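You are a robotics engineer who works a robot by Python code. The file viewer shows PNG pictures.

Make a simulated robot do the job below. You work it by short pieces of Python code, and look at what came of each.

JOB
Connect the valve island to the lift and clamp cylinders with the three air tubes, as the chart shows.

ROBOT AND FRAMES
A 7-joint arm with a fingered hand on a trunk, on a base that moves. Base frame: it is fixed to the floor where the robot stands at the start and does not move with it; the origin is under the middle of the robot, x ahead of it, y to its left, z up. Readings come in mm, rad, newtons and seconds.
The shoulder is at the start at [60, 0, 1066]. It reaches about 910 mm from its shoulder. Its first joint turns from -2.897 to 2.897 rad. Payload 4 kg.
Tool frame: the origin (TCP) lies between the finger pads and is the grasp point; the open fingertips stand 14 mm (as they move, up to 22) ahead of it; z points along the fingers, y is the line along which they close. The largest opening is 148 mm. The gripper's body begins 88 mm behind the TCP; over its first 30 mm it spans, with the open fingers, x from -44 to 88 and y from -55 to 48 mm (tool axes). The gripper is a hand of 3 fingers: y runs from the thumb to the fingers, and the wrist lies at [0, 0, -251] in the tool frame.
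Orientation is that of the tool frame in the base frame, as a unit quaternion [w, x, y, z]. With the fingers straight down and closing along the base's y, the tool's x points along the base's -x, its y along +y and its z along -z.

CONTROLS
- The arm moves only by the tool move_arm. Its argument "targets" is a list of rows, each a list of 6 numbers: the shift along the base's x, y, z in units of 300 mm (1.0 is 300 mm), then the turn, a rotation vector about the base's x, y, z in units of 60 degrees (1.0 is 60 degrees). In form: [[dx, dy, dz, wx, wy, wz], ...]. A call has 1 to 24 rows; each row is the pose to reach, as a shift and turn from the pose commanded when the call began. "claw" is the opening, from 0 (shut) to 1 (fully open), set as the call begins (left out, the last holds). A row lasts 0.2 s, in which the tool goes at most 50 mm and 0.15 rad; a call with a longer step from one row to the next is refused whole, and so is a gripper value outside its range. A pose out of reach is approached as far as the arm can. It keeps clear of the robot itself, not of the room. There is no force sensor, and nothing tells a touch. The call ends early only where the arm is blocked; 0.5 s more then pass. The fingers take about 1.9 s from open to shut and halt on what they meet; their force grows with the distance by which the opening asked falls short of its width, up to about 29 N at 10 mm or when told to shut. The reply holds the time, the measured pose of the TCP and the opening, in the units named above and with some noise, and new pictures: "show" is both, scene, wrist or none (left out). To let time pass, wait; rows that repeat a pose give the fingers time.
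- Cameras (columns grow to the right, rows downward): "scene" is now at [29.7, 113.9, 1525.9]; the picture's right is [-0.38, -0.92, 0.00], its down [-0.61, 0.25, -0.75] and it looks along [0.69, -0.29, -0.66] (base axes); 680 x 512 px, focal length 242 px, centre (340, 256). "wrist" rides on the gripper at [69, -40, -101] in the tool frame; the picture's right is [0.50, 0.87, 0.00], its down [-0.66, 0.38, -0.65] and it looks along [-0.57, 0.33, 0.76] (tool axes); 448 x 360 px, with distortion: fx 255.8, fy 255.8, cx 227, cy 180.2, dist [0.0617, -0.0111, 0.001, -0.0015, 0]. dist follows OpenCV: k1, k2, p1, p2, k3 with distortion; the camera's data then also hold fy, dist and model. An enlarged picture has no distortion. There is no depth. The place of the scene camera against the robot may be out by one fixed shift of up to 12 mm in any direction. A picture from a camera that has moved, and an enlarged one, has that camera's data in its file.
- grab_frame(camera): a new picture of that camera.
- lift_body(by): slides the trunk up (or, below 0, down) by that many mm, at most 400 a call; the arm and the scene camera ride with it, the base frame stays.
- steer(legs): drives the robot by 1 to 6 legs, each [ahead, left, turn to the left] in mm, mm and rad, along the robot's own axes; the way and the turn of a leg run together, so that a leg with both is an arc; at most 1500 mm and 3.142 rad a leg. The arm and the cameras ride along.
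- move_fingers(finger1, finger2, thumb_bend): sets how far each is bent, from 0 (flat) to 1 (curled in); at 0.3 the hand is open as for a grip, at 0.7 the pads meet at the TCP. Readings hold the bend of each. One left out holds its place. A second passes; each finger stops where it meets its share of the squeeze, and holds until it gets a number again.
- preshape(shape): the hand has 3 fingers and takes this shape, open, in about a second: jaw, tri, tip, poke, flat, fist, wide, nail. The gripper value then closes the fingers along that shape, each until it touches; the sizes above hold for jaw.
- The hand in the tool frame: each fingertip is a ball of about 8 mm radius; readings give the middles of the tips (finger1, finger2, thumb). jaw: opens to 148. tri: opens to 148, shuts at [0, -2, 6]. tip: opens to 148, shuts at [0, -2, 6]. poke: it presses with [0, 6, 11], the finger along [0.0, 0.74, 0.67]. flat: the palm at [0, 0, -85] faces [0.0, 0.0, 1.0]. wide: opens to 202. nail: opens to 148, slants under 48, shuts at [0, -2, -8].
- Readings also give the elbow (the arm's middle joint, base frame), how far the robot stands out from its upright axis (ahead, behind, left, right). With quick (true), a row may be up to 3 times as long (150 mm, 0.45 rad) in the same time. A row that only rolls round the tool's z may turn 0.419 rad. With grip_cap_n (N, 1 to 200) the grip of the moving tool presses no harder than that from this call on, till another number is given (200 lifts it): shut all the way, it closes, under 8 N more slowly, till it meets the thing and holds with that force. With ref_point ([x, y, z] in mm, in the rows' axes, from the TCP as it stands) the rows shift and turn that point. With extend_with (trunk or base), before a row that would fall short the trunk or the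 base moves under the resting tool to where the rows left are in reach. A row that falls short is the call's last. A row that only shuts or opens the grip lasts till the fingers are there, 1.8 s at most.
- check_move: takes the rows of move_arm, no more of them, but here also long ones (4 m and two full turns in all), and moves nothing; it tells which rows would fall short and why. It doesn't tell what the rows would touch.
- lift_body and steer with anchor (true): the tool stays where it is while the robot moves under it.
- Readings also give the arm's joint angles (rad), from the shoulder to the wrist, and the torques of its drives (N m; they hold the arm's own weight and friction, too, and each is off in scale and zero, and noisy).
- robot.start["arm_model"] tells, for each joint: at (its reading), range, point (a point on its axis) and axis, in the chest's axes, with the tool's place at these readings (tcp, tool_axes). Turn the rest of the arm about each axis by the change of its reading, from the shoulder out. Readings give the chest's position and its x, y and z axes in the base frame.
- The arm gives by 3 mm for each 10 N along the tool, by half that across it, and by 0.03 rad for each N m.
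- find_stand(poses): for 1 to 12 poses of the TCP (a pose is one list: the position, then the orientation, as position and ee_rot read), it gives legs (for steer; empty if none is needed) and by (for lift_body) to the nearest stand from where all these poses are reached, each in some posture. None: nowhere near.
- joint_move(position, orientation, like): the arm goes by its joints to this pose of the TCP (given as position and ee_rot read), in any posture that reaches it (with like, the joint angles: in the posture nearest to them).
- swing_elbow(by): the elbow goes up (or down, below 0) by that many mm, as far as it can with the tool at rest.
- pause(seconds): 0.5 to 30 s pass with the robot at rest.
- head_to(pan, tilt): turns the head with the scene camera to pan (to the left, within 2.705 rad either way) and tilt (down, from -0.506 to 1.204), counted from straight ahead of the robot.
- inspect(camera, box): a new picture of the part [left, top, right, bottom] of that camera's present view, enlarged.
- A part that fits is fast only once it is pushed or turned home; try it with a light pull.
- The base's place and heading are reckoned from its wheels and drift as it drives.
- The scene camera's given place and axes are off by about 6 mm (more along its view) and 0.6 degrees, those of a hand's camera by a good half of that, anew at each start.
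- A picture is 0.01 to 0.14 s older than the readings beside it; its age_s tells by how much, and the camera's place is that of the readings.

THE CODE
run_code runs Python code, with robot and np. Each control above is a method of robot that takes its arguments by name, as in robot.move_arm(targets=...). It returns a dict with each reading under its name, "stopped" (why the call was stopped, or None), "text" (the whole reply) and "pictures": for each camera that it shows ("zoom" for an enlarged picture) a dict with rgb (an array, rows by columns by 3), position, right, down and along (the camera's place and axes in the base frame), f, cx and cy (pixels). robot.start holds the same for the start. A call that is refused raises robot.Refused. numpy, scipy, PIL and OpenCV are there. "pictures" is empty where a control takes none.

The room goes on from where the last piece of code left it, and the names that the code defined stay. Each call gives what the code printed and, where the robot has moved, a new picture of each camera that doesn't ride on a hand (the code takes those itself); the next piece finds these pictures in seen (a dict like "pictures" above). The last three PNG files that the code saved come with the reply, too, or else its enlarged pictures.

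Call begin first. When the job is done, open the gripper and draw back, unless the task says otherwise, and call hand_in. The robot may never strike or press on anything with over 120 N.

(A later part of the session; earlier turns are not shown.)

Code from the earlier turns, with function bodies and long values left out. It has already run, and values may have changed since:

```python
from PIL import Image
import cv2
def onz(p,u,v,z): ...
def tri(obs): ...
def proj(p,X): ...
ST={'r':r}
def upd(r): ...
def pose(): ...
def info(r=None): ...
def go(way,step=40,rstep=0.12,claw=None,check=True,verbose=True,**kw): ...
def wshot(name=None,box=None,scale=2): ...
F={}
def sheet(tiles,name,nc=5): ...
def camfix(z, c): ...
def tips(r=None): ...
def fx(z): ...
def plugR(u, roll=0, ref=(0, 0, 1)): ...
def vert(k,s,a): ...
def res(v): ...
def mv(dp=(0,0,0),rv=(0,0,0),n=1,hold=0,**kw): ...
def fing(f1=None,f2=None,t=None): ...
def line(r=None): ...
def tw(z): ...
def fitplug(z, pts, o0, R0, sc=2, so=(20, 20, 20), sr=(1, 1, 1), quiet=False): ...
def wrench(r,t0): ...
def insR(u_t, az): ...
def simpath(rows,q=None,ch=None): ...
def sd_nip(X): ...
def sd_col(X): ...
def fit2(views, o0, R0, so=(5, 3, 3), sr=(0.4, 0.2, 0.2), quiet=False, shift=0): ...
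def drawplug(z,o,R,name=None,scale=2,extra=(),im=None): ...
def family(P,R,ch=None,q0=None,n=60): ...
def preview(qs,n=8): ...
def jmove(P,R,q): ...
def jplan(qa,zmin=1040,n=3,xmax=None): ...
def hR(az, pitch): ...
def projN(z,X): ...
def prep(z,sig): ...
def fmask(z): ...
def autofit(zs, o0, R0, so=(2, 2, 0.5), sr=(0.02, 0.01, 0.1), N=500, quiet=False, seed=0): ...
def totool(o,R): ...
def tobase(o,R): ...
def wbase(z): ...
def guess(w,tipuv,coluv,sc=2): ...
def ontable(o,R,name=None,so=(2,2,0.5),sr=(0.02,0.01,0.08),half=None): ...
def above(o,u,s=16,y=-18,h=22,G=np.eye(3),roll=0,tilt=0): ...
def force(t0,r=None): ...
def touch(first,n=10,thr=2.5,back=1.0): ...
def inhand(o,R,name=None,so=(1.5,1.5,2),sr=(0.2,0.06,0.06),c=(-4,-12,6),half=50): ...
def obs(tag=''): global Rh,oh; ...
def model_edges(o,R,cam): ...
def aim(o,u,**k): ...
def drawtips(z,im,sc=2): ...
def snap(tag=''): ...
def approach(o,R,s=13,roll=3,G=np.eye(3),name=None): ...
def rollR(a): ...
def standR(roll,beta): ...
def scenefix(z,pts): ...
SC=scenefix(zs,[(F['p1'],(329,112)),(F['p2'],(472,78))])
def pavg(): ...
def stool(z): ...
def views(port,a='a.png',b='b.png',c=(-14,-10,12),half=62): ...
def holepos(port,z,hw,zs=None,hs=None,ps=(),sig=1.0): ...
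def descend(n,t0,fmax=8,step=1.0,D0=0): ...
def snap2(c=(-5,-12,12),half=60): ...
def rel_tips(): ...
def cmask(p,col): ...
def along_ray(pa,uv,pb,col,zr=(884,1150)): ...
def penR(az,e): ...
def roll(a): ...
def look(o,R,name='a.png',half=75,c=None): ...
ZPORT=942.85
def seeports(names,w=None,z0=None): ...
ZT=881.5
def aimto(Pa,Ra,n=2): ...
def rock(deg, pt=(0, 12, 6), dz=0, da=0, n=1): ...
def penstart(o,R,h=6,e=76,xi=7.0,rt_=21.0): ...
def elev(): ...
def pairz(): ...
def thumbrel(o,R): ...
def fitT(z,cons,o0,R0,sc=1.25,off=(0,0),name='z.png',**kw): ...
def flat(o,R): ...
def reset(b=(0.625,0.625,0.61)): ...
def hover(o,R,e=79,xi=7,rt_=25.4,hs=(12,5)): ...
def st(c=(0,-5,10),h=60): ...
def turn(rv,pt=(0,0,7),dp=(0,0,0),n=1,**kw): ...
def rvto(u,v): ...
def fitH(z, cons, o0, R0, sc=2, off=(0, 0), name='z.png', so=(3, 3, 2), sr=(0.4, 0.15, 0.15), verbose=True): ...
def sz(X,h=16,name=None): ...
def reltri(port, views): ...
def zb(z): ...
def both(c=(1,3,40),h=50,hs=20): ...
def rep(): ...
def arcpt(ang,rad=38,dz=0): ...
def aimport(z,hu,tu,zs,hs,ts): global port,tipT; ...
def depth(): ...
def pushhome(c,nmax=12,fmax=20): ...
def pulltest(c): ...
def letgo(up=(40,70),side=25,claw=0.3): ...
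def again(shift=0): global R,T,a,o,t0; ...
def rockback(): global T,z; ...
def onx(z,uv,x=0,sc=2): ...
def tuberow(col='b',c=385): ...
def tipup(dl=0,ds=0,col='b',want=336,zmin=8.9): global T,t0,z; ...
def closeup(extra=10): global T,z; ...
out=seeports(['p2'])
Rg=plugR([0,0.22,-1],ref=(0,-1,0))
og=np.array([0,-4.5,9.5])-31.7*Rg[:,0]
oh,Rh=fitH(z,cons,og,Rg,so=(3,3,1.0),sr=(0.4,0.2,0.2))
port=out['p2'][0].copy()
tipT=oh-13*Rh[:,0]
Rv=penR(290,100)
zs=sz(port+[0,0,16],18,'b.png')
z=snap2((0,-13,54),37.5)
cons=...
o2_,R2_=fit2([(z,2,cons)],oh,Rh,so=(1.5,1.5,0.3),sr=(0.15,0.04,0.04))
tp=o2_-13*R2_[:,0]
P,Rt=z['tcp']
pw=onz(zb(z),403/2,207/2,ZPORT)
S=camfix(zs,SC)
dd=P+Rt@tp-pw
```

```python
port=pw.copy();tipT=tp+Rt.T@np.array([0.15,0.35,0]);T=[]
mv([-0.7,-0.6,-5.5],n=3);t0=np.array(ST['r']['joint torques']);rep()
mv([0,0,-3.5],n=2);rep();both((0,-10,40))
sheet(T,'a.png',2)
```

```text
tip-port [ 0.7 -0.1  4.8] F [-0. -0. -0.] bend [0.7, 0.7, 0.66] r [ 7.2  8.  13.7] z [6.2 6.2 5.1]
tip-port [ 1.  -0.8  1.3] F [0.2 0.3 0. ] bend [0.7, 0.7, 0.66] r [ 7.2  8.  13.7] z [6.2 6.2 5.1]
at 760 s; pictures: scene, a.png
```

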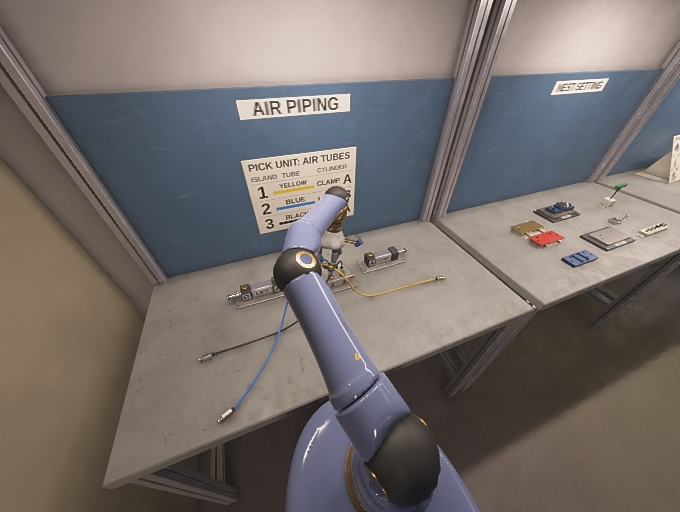

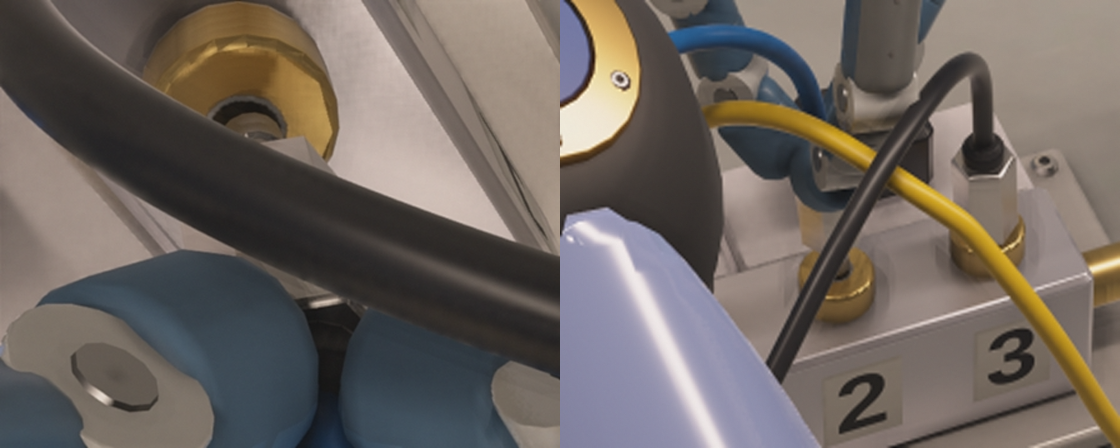

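```python
T=[]
mv([-0.4,0,-2.3],n=2);rep();mv([0,0,-2.3],n=2);rep();both((0,-10,40))
CH=o2_+35*R2_[:,0];Rt=pose()[1];off=Rt@(CH-tipT);print(off)
mv([-off[0]*0.9,-off[1]*0.9,-1],n=3);tipT=tipT+Rt.T@np.array([off[0]*0.9,off[1]*0.9,-0.1]);rep()
mv([0,0,-2],n=2);rep();both((0,-10,40))
sheet(T,'a.png',2)
```

```text
tip-port [ 0.7 -1.5 -0.6] F [0.3 0.1 0.3] bend [0.7, 0.7, 0.66] r [ 7.2  8.  13.7] z [6.2 6.2 5.1]
tip-port [ 0.9 -0.9 -2.3] F [ 0.  -0.2  1.7] bend [0.7, 0.7, 0.66] r [ 7.2  8.  13.7] z [6.2 6.2 5.1]
[ 0.47  2.75 47.9 ]
tip-port [ 0.3 -0.6 -2.9] F [0.4 0.5 2.5] bend [0.7, 0.7, 0.66] r [ 7.2  8.  13.7] z [6.2 6.2 5.1]
tip-port [ 0.8 -1.  -5.1] F [-0.2  0.7  2.9] bend [0.7, 0.7, 0.66] r [ 7.2  8.  13.7] z [6.2 6.2 5.1]
at 763 s; pictures: scene, a.png
```

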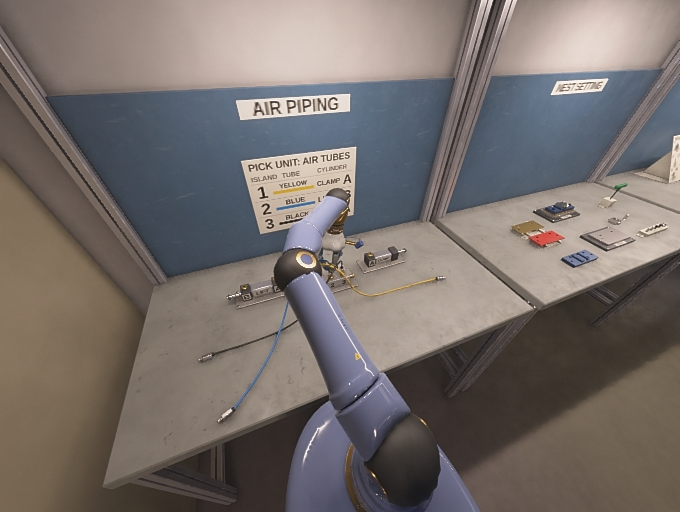

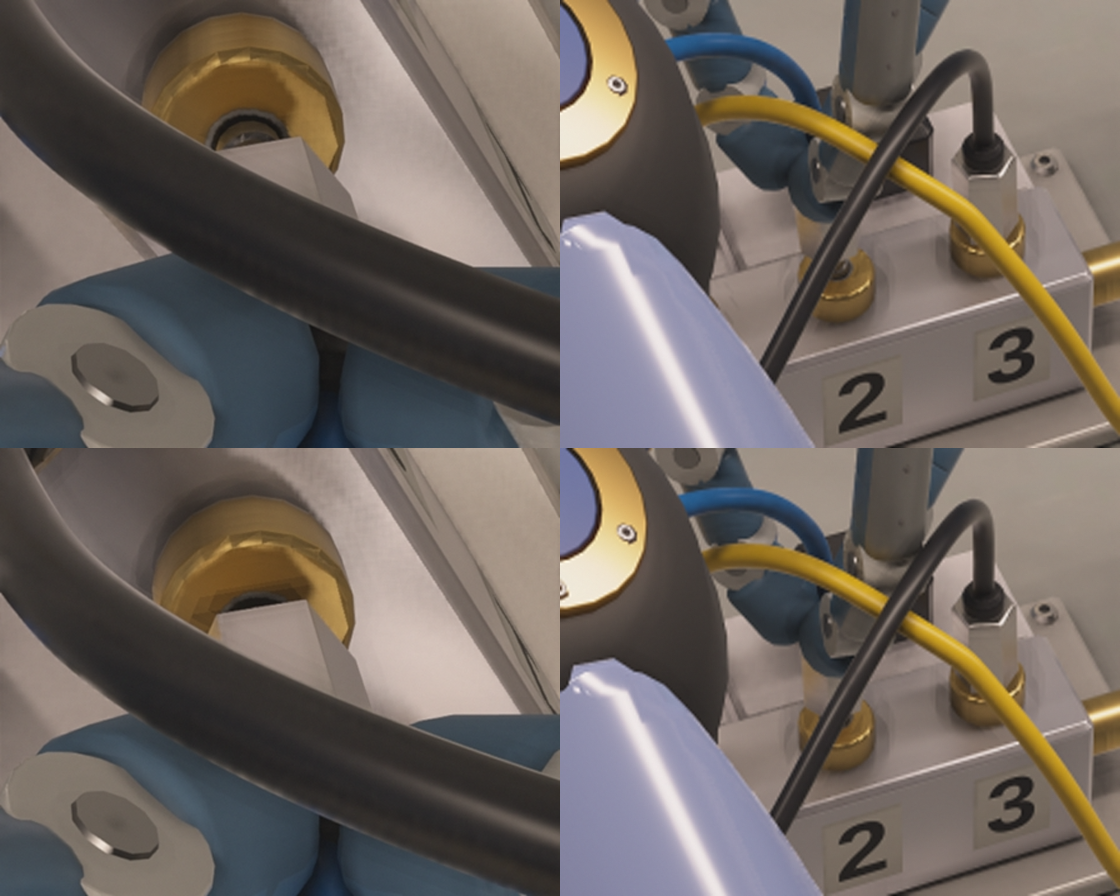

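```python
T=[];mv([-0.5,0.6,-1],n=2);pushhome((0,-10,40));sheet(T,'a.png',2)
```

```text
tip-port [ 0.   0.5 -6.5] F [0.5 0.  6.6] bend [0.7, 0.7, 0.66] r [ 7.2  8.  13.7] z [6.2 6.2 5.1]
tip-port [ 0.1  0.2 -7.3] F [ 0.5 -0.2  9. ] bend [0.7, 0.7, 0.66] r [ 7.2  7.7 13.2] z [6.2 6.  4.5]
tip-port [ 0.1  0.7 -8.4] F [ 0.9 -0.9 12.1] bend [0.7, 0.7, 0.66] r [ 7.2  7.7 13.2] z [6.2 6.  4.5]
tip-port [ -0.3   0.3 -11.7] F [ 0.8 -0.2  9.8] bend [0.7, 0.7, 0.66] r [ 7.2  7.7 13.2] z [6.2 6.  4.5]
tip-port [  0.    0.3 -12.9] F [ 0.6 -1.  10.8] bend [0.7, 0.7, 0.66] r [ 7.2  7.7 13.2] z [6.2 6.  4.5]
tip-port [  0.2  -0.6 -13.6] F [ 1.8 -1.7 14.2] bend [0.7, 0.7, 0.66] r [ 6.3  7.7 13.2] z [5.5 6.  4.5]
tip-port [  0.6  -0.1 -12.4] F [ 4.1 -1.3 17. ] bend [0.71, 0.7, 0.66] r [ 6.3  7.7 13.2] z [5.5 6.  4.5]
tip-port [  0.7  -0.6 -13.2] F [ 3.2 -1.6 21.4] bend [0.71, 0.7, 0.66] r [ 6.9  7.7 12.5] z [5.1 6.  4. ]
at 770 s; pictures: scene, a.png
```

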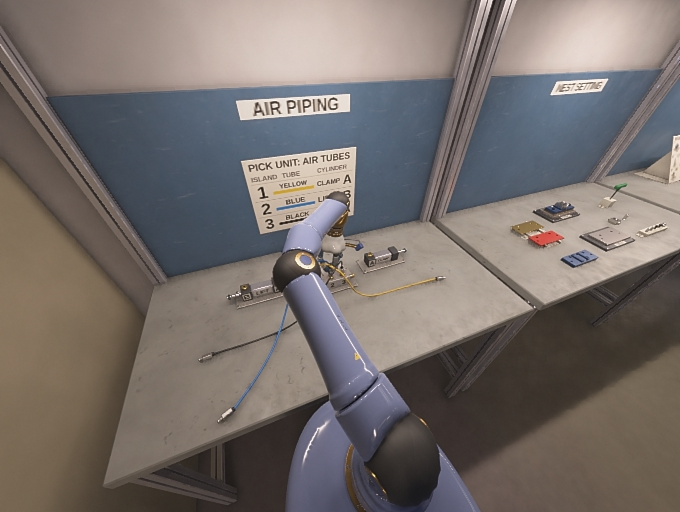

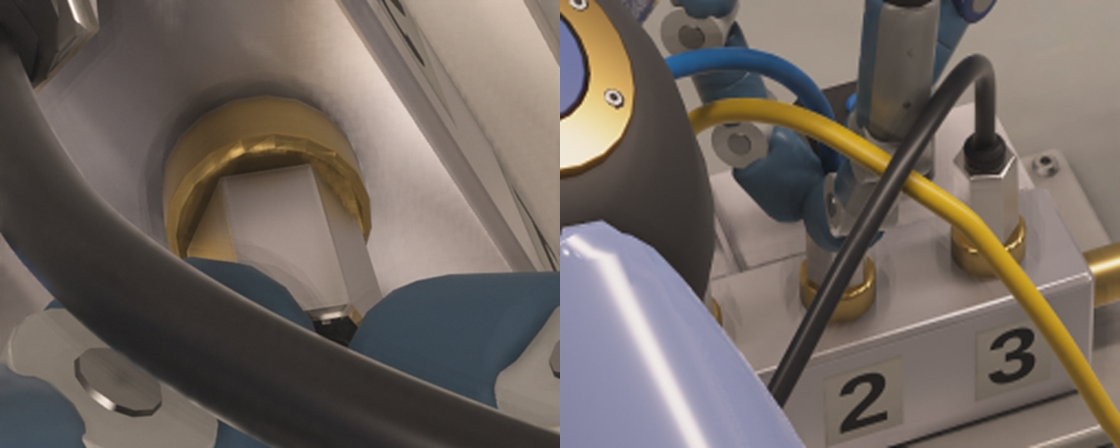

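```python
T=[];pulltest((0,-10,40));sheet(T,'a.png',2)
if depth()[2]<-8.5 and force(t0)[2]<-6:
    letgo(up=(70,55),side=20,claw=0.22);w=wshot('w.png')
```

```text
tip-port [  0.5  -1.7 -13.4] F [ 3.5 -2.2 14.2] bend [0.71, 0.7, 0.66] r [ 6.9  7.7 13.4] z [5.1 6.  4.9]
tip-port [  0.5  -1.4 -12.8] F [ 2.5 -2.3  7.7] bend [0.71, 0.7, 0.66] r [ 6.2  7.7 13.4] z [5.7 6.  4.9]
tip-port [ -0.1  -0.3 -13. ] F [ 1.9 -2.3  2.6] bend [0.71, 0.7, 0.66] r [ 6.2  7.5 13.4] z [5.7 6.2 4.9]
tip-port [ -0.3  -0.2 -11.8] F [ 2.2 -1.4 -1.1] bend [0.7, 0.7, 0.66] r [ 6.6  7.7 14.2] z [4.9 6.5 4.3]
tip-port [  0.1  -0.  -11.6] F [-0.1 -0.9 -5.7] bend [0.7, 0.7, 0.66] r [ 6.6  7.7 13.7] z [4.9 6.5 6.8]
tip-port [ -0.4   0.  -11. ] F [ 0.1 -1.  -6.9] bend [0.7, 0.7, 0.67] r [ 6.6  7.7 13.7] z [4.9 6.5 6.8]
tip-port [ 0.1 -0.9 -9.6] F [ 0.1 -0.1 -9.4] bend [0.7, 0.7, 0.67] r [ 6.6  7.7 13.7] z [4.9 6.5 6.8]
t 779.1 pos [872.8, -190.2, 1110.2] x [-0.938, -0.346, 0.001] z [-0.061, 0.163, -0.985] open 31.9 stop None
  J [-0.087, 1.033, -1.122, 0.717, 0.993, 1.861, -2.559] elbow [620.4, -61.6, 1287.7] base [259.7, -17.8, -0.103] chestz 1129.8
at 779 s; pictures: scene, a.png, w.png
```

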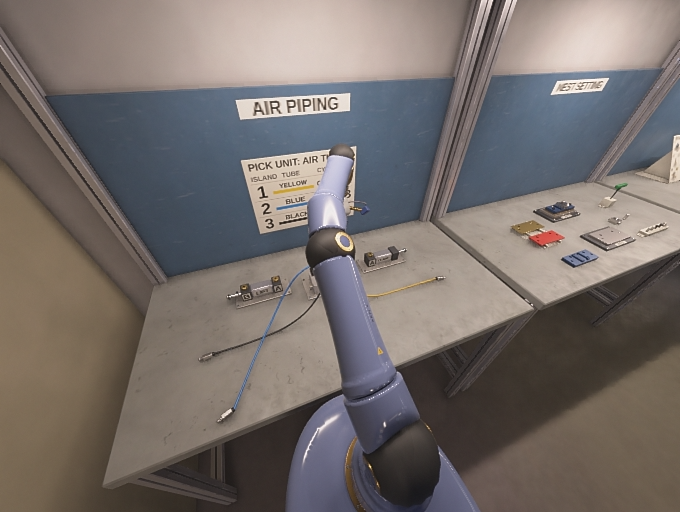

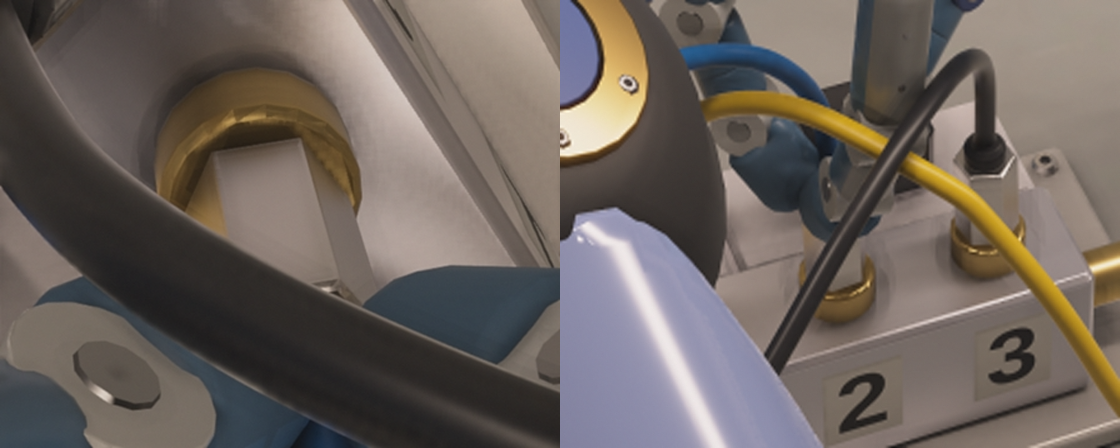

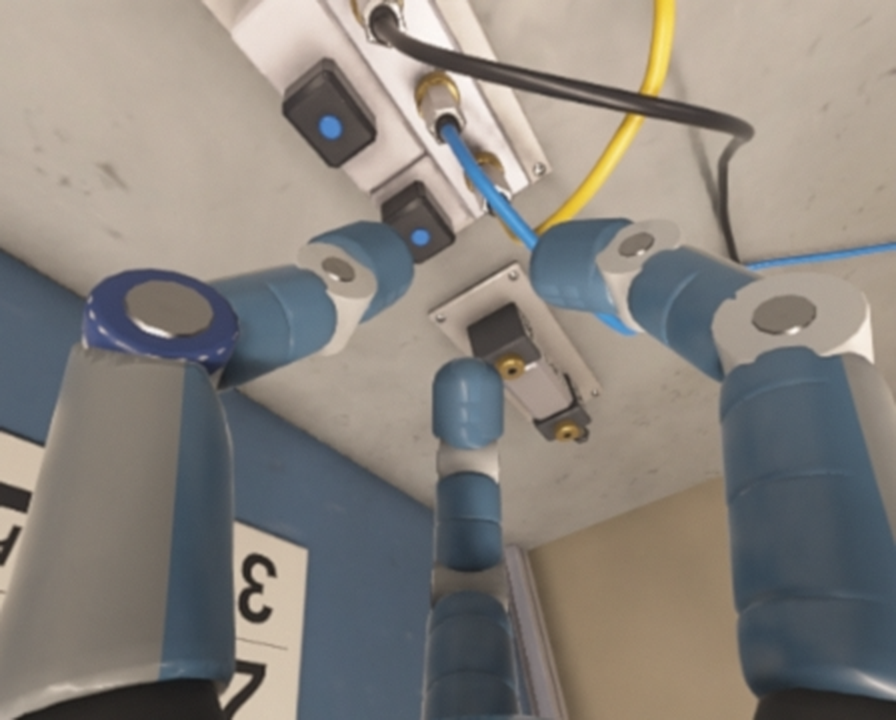

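```python
F['p2']=port.copy()
go([(np.array([850,-190,1140.]),penR(285,92)),(np.array([680,-230,1130.]),penR(255,90))],verbose=False)
upd(robot.swing_elbow(by=100));info()
r=upd(robot.steer(legs=[[0,-250,0]]));print(r['stopped']);info()
S=camfix(r['pictures']['scene'],SC);Image.fromarray(S['rgb']).resize((1360,1024),Image.LANCZOS).save('s.png')
w=wshot('w.png')
```

```text
t 782.2 pos [677.5, -229.7, 1130.6] x [-0.966, 0.258, 0.006] z [-0.006, -0.001, -1.0] open 31.9 stop None
  J [-0.412, 0.297, -1.009, 1.735, 0.258, 1.26, -2.07] elbow [440.1, -16.2, 1447.1] base [259.7, -17.8, -0.103] chestz 1130.8
None
t 784.4 pos [652.9, -483.6, 1130.7] x [-0.967, 0.256, 0.006] z [-0.006, -0.001, -1.0] open 31.9 stop None
  J [-0.414, 0.297, -1.012, 1.735, 0.262, 1.26, -2.073] elbow [418.0, -271.7, 1442.4] base [235.7, -272.9, -0.099] chestz 1131.3
at 784 s; pictures: scene, s.png, w.png
```

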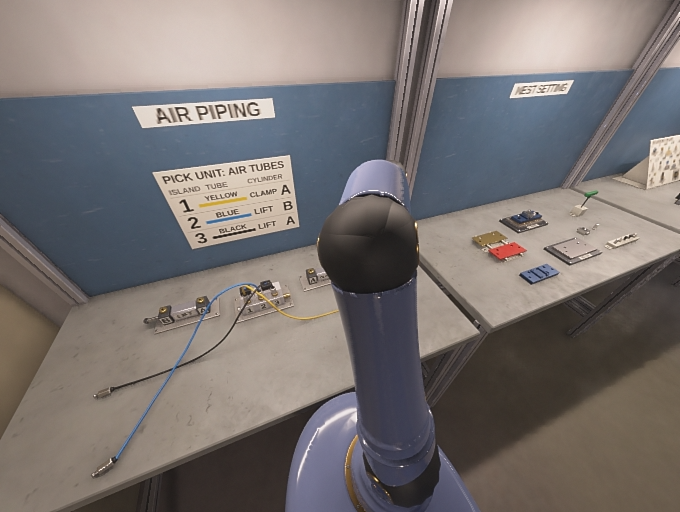

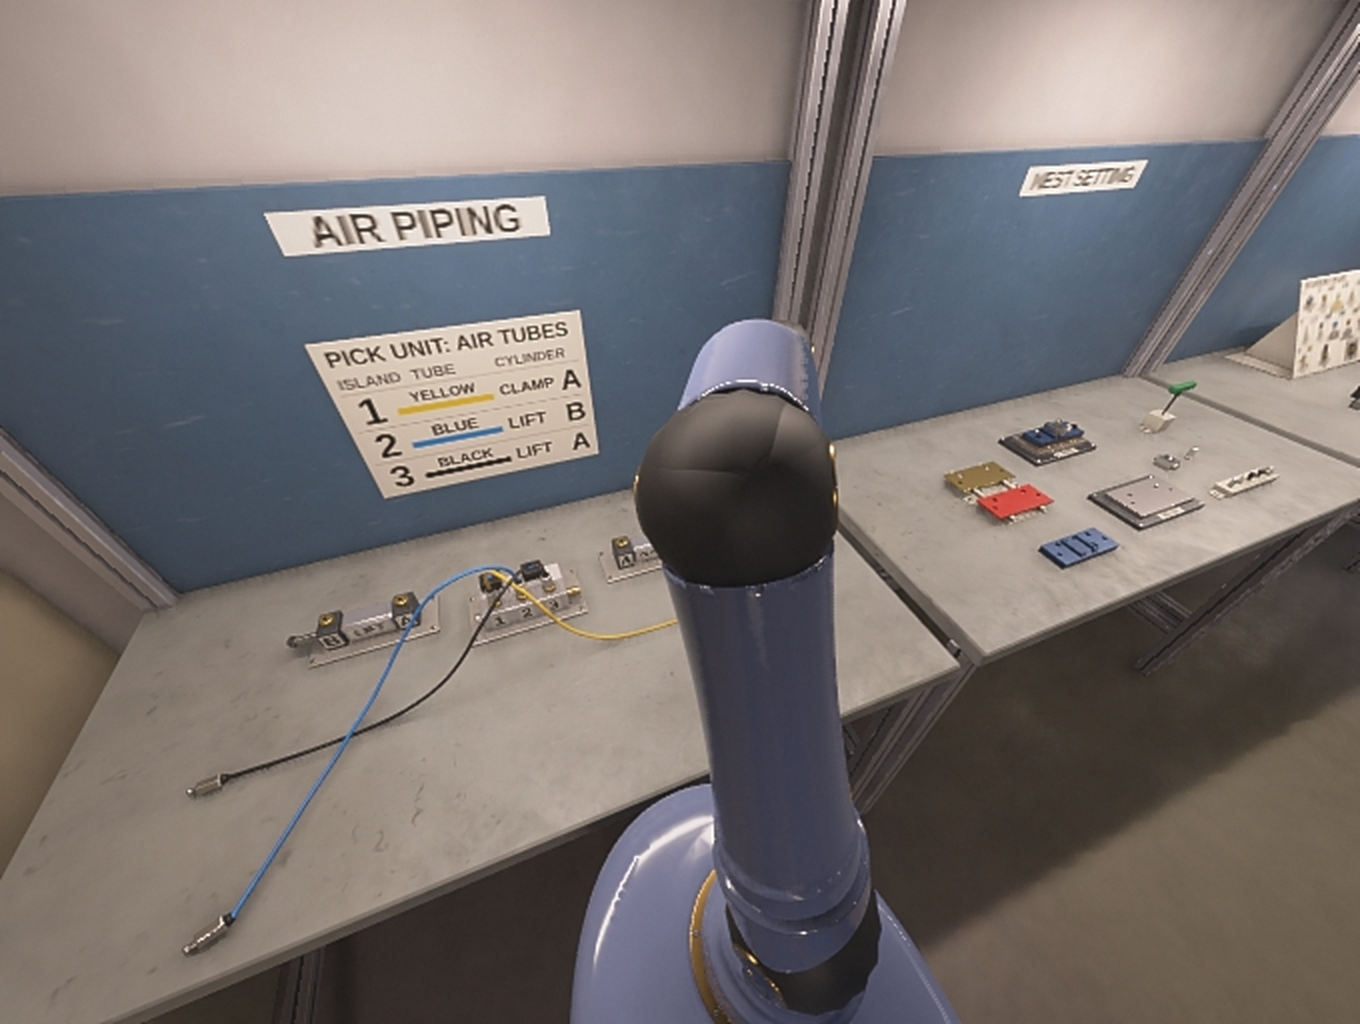

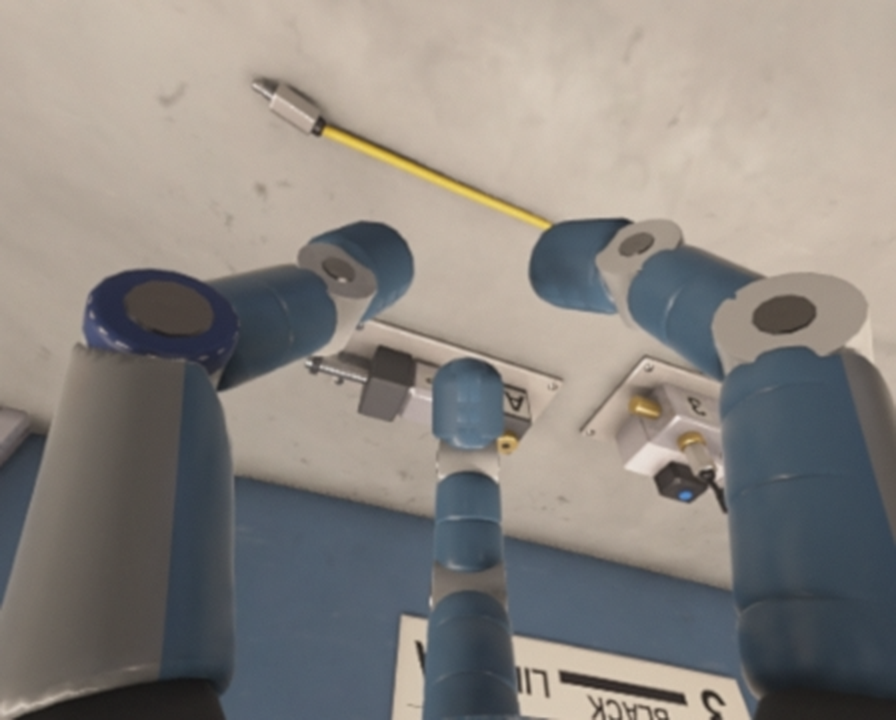

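```python
wb=wbase(w);o,R=guess(wb,(252,82),(325,130));print(o,R[:,0])
print('clampA',tri([(wb,506/2,445/2),(S,621/2,543/2)]),onz(wb,506/2,445/2,ZPORT))
print('tube',[onz(wb,u/2,v/2,ZT+4).round(0).tolist() for u,v in ((350,141),(400,162),(470,192),(540,222))])
mv(n=1,grip_cap_n=8);fing(0.665,0.665,0.513)
P,Rp,a=penstart(o,R,35,84.7,7,43);go([(P,Rp)]);fing(0.665,0.665,0.513);print(tips())
w=wshot('w.png')
```

```text
len 46.0
[ 692.2 -590.2  889.5] [0.33 0.95 0.  ]
clampA (array([ 904.3 , -373.68,  939.53]), array([1.57, 1.57])) [ 902.9  -374.94  942.85]
tube [[706.0, -544.0, 886.0], [711.0, -511.0, 886.0], [718.0, -460.0, 886.0], [726.0, -406.0, 886.0]]
t 787.7 pos [702.1, -557.5, 935.9] x [-0.947, 0.322, -0.004] z [-0.024, -0.085, -0.996] open 37.7 stop None
  J [-0.101, 0.782, -0.792, 1.702, 0.585, 0.888, -2.246] elbow [553.1, -303.9, 1349.0] base [235.7, -272.5, -0.099] chestz 1130.8
bend [0.66, 0.66, 0.51] r [15.6 15.3 42.9] z [6.6 6.6 6.4]
at 789 s; pictures: scene, w.png
```

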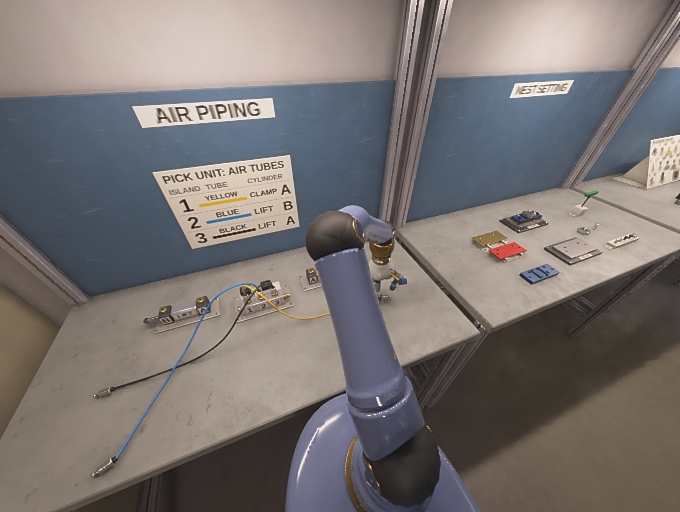

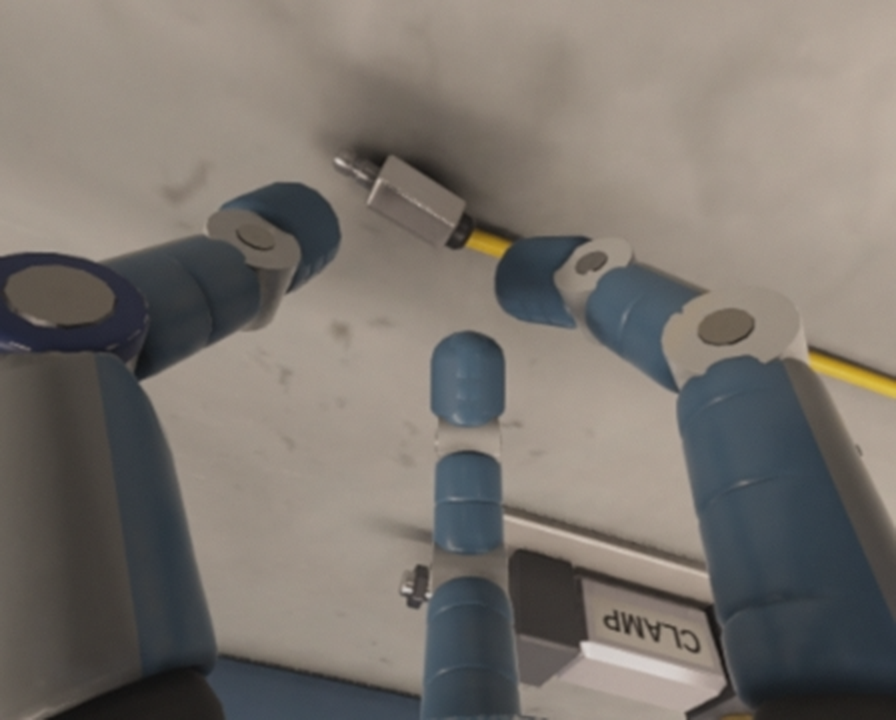

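```python
o,R=guess(wbase(w),(334,160),(470,238));o,R=flat(*ontable(o,R,None,so=(2,2,0.5),sr=(0.03,0.01,0.1)))
o,R,a=hover(o,R,e=84.7,xi=6.8,rt_=43,hs=(14,9,5))
T=[];t0=np.array(ST['r']['joint torques']);z=st((0,-14,12),80);sheet(T,'a.png',2);print(tuberow('y'))
```

```text
len 45.2
o [ 689.55 -591.44  889.6 ] u [0.322, 0.947, 0.011] n [ 0.03 -0.02  1.  ] tip [ 685.36 -603.75  889.46] score 70.0
o [ 691.35 -588.4   889.81] u [0.323, 0.946, 0.008] n [-0.01 -0.    1.  ] tip [ 687.15 -600.7   889.7 ] score 65.3
o [ 690.84 -591.42  890.1 ] u [0.316, 0.949, 0.008] n [ 0.01 -0.01  1.  ] tip [ 686.73 -603.76  890.  ] score 56.3
o [ 690.6  -589.64  890.02] u [0.312, 0.95, 0.005] n [-0. -0.  1.] tip [ 686.55 -601.99  889.96] score 54.5
[[42.4, 14.0, 11.5], [43.0, -12.8, 11.3], [-7.7, 0.8, 16.1]] 19.413373480427822 84.9
[[42.4, 14.0, 11.5], [43.0, -12.8, 11.3], [-7.7, 0.8, 16.1]] 19.4 [-0. -0. -0.] bend [0.66, 0.66, 0.51] r [15.6 15.3 42.9] z [6.6 6.6 6.4] 84.9
(np.int64(237), np.int64(270))
at 792 s; pictures: scene, z.png, a.png
```

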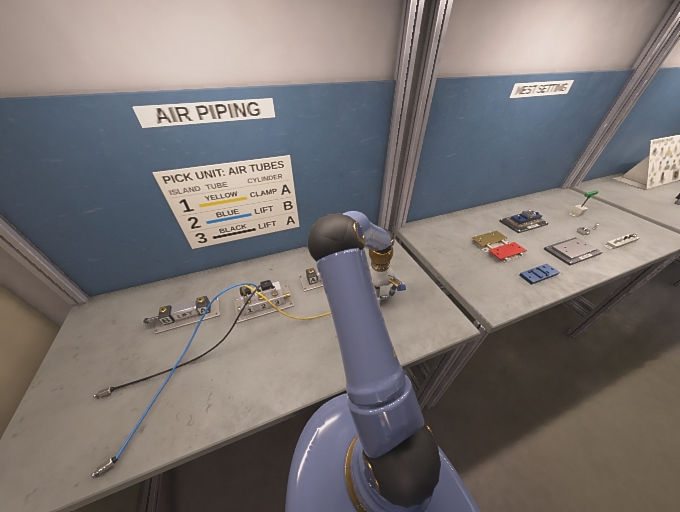

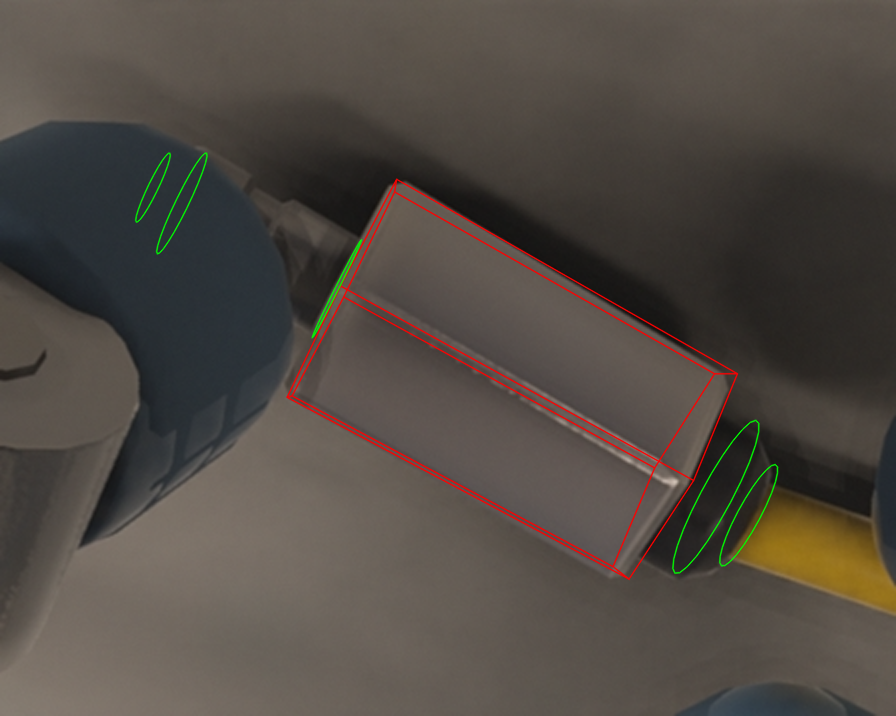

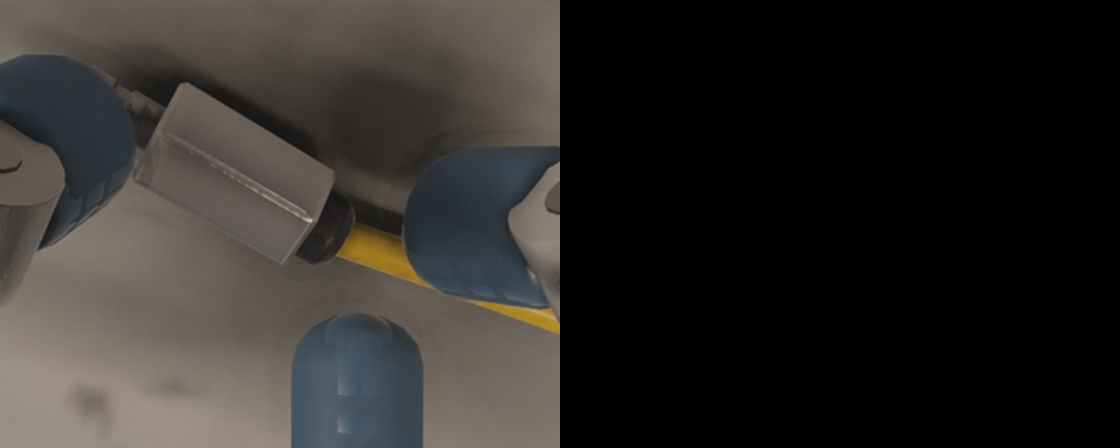

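```python
tipup(-0.4,0,col='y',want=338)
```

```text
[[41.1, 14.1, 5.5], [41.7, -12.7, 5.3], [-8.9, 0.8, 10.1]] 13.4 [-0. -0. -0.] bend [0.66, 0.66, 0.51] r [15.6 15.3 42.9] z [6.6 6.6 6.4] 84.9
(np.int64(256), np.int64(289))
[[40.3, 14.1, 3.1], [40.9, -12.7, 2.9], [-9.7, 0.1, 7.2]] 11.0 [ 0.  -1.   0.8] bend [0.66, 0.66, 0.52] r [15.6 15.3 42.9] z [6.6 6.6 7. ] 84.7
(np.int64(294), np.int64(331))
[[41.7, 13.6, 1.3], [42.3, -13.2, 1.1], [-8.6, 0.3, 7.8]] 9.2 [-0.1  0.1 -0.6] bend [0.66, 0.66, 0.5] r [15.6 15.3 43.3] z [6.6 6.6 4.6] 84.9
(np.int64(327), np.int64(363))
[[39.6, 8.5, 1.3], [39.7, -8.7, 2.3], [-8.5, 0.4, 5.8]] 9.8 [ 0.1  0.  -0.6] bend [0.68, 0.68, 0.51] r [10.2 10.1 43. ] z [6.8 5.8 6.6] 84.9
(np.int64(306), np.int64(339))
at 797 s; pictures: scene, a.png
```

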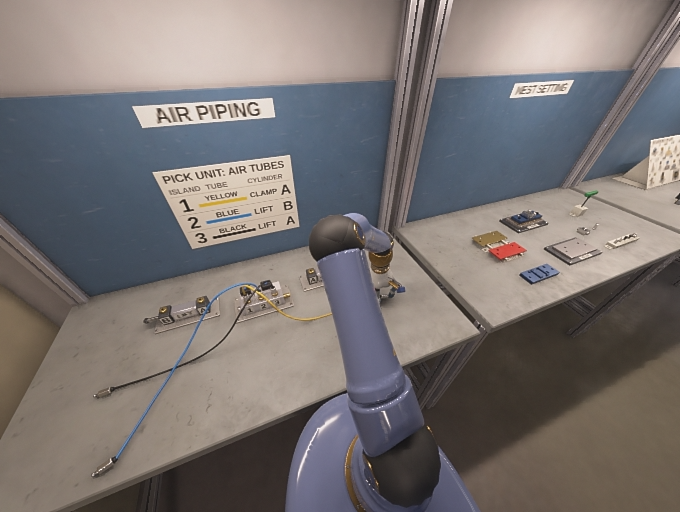

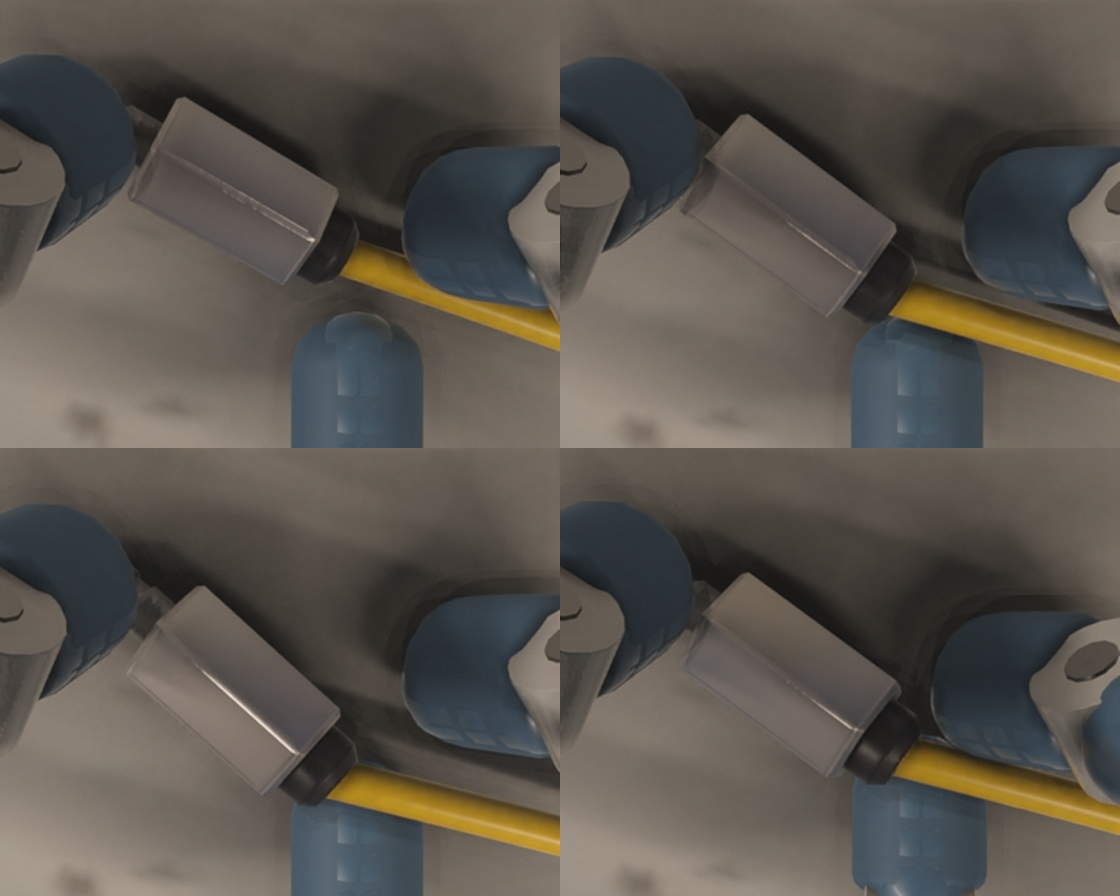

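```python
rockback()
```

```text
[[38.6, 8.4, 3.3], [37.9, -9.4, 2.8], [-8.0, 0.3, 16.0]] 11.0 [ 0.6  0.6 -1.6] bend [0.68, 0.68, 0.51] r [10.2 10.3 43. ] z [6.8 7.3 6.6] 74.9
[[37.6, 8.5, 7.9], [36.8, -9.3, 7.6], [-4.3, 0.3, 32.1]] 15.8 [ 1.6  1.4 -2.1] bend [0.68, 0.68, 0.51] r [10.2 10.3 43. ] z [6.8 7.3 6.6] 60.1
[[36.8, 7.4, 12.9], [36.9, -9.5, 12.2], [2.7, -0.0, 46.7]] 20.5 [ 2.7  2.3 -4.1] bend [0.68, 0.69, 0.51] r [ 9.4 10.5 43. ] z [5.8 6.1 6.6] 44.2
[[35.6, 6.9, 14.7], [35.5, -9.9, 13.9], [11.7, -0.6, 56.3]] 22.3 [ 3.6  3.2 -6.4] bend [0.69, 0.69, 0.51] r [ 9.4 10.5 43. ] z [5.8 6.1 6.6] 28.8
t 801.9 pos [703.8, -553.8, 911.0] x [-0.949, 0.316, 0.004] z [-0.279, -0.831, -0.482] open 34.3 stop None
  J [-0.742, 1.485, -1.211, 1.696, 0.309, 0.787, -1.543] elbow [585.9, -103.0, 1146.6] base [235.8, -272.5, -0.099] chestz 1130.8
at 802 s; pictures: scene, a.png, z.png
```

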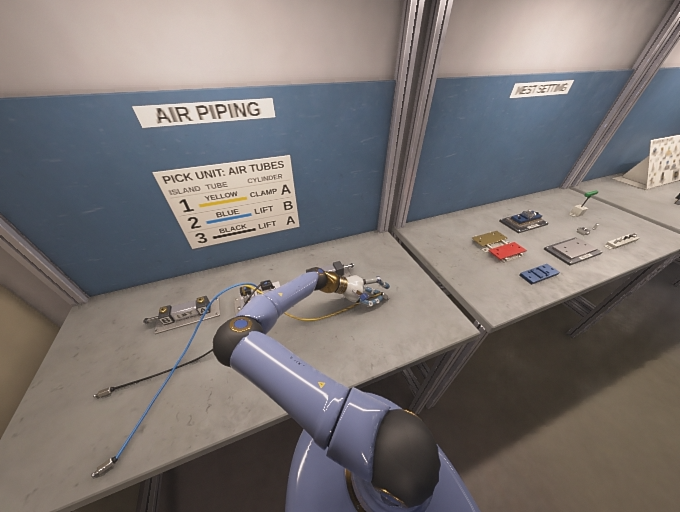

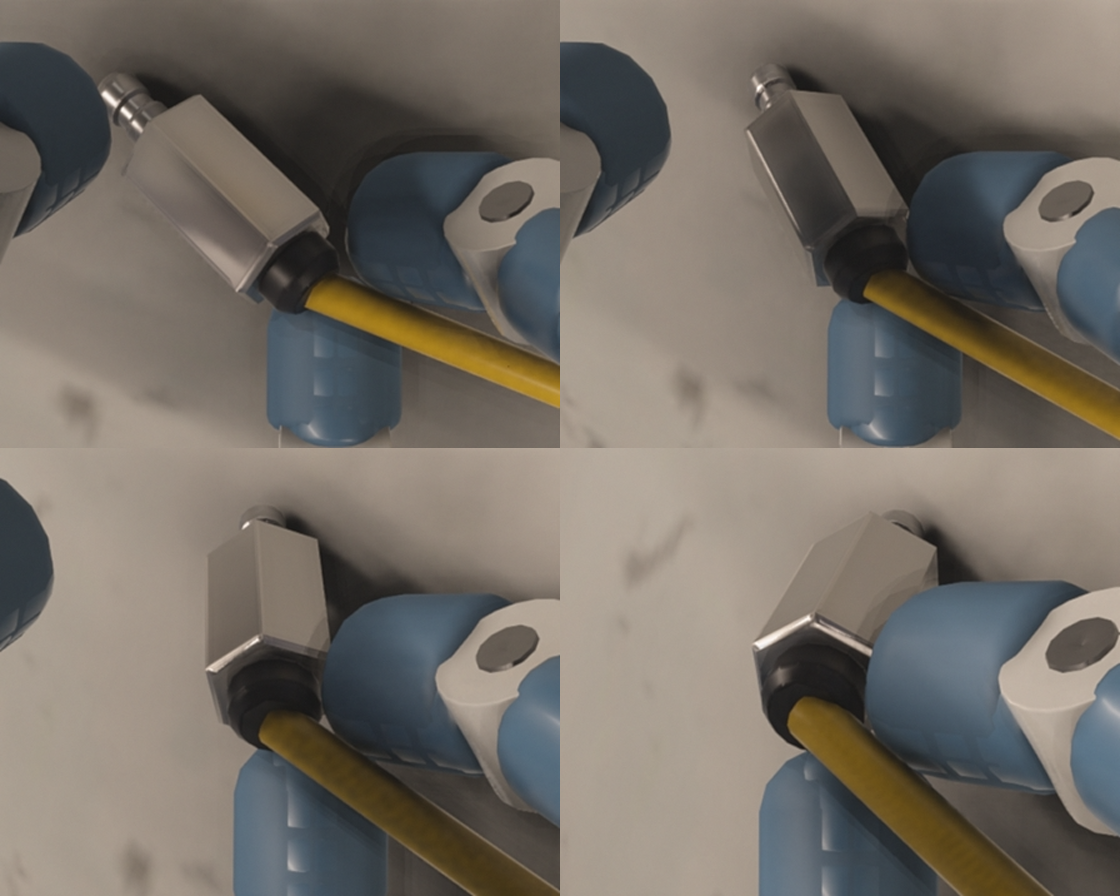

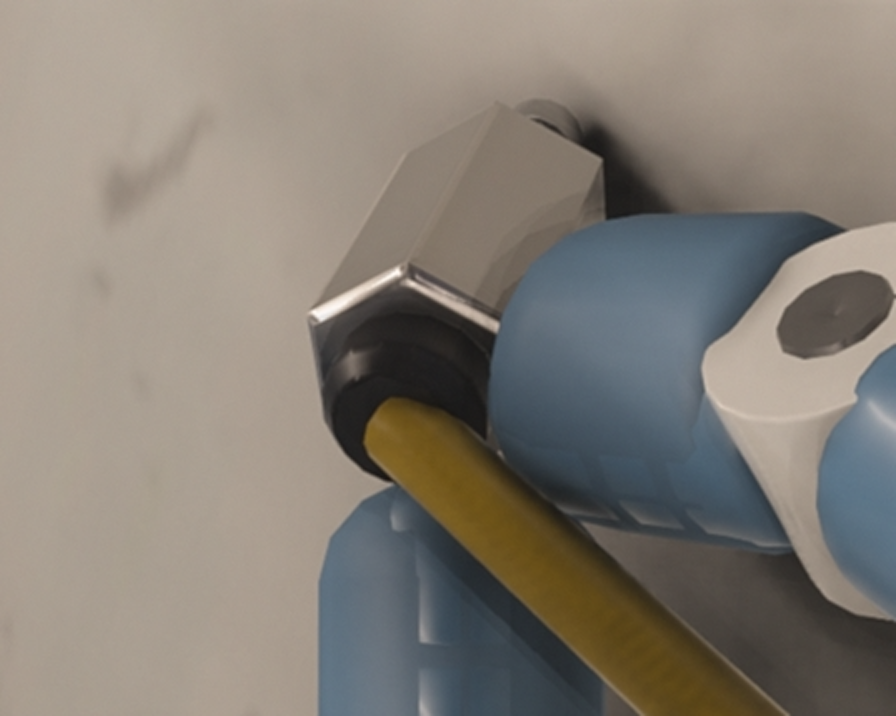

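```python
closeup(5)
```

```text
[[36.1, 7.6, 19.7], [36.0, -9.3, 18.8], [15.8, -0.2, 63.1]] 27.2 [ 3.4  3.1 -7.7] bend [0.69, 0.69, 0.51] r [ 9.4 10.5 43. ] z [5.8 6.1 6.6] 24.0
[[34.8, 7.4, 19.4], [35.3, -8.4, 19.8], [27.9, -0.2, 36.8]] 27.6 [ 3.6  3.6 -6.6] bend [0.69, 0.69, 0.67] r [ 9.4  9.3 13.5] z [6.8 6.1 6. ] 24.0
[[35.3, 7.5, 18.9], [33.7, -7.9, 20.1], [26.5, -0.6, 33.9]] 27.5 [ 3.6  3.7 -6.7] bend [0.68, 0.69, 0.7] r [ 9.8  8.5 11.4] z [6.6 7.4 8.4] 24.0
at 807 s; pictures: scene, a.png
```

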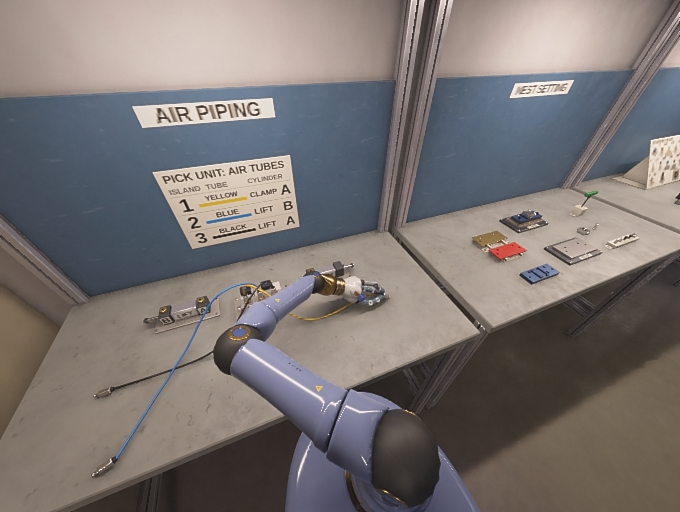

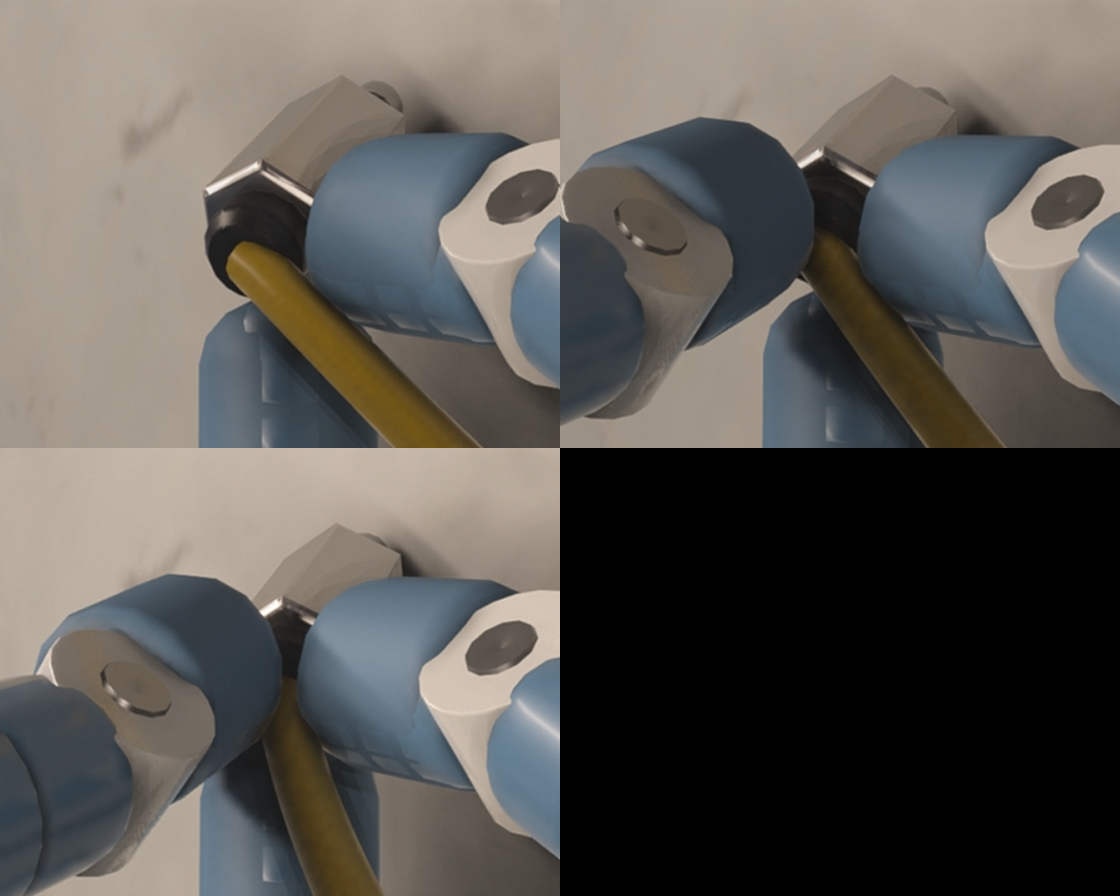

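```python
T=[]
rock(20,pt=(0,0,7),dz=20,n=5);snap2((0,0,28),60)
rock(22,pt=(0,0,7),dz=28,n=5);rock(24,pt=(0,0,7),dz=40,n=5);snap2((0,0,28),60);info();print(tips())
F['clampA']=np.array([903,-374.5,ZPORT]);Rv=penR(285,90)
r=go([(np.array([790,-470,1055.]),penR(268,90)),(np.array([903,-374.5,1050.]),Rv)],step=16,rstep=0.05)
upd(robot.pause(seconds=1));snap2((0,0,28),60);print(tips())
w=wshot('w.png');sheet(T,'a.png',2)
```

```text
t 812.0 pos [701.7, -558.3, 1007.5] x [-0.95, 0.312, 0.004] z [-0.004, 0.001, -1.0] open 0.0 stop None
  J [-0.082, 0.691, -0.859, 1.613, 0.565, 1.108, -2.279] elbow [526.3, -306.4, 1376.2] base [235.8, -272.5, -0.099] chestz 1132.0
bend [0.68, 0.69, 0.7] r [ 9.8  8.5 11.4] z [6.6 7.4 8.4]
t 816.5 pos [903.1, -375.0, 1048.3] x [-0.967, -0.256, 0.0] z [0.0, -0.002, -1.0] open 0.0 stop None
  J [-0.182, 0.986, -0.654, 0.785, 0.532, 1.492, -2.194] elbow [589.7, -276.0, 1291.5] base [235.7, -272.5, -0.099] chestz 1131.5
bend [0.68, 0.69, 0.7] r [ 9.8  8.5 11.4] z [6.6 7.4 8.4]
at 817 s; pictures: scene, w.png, a.png
```

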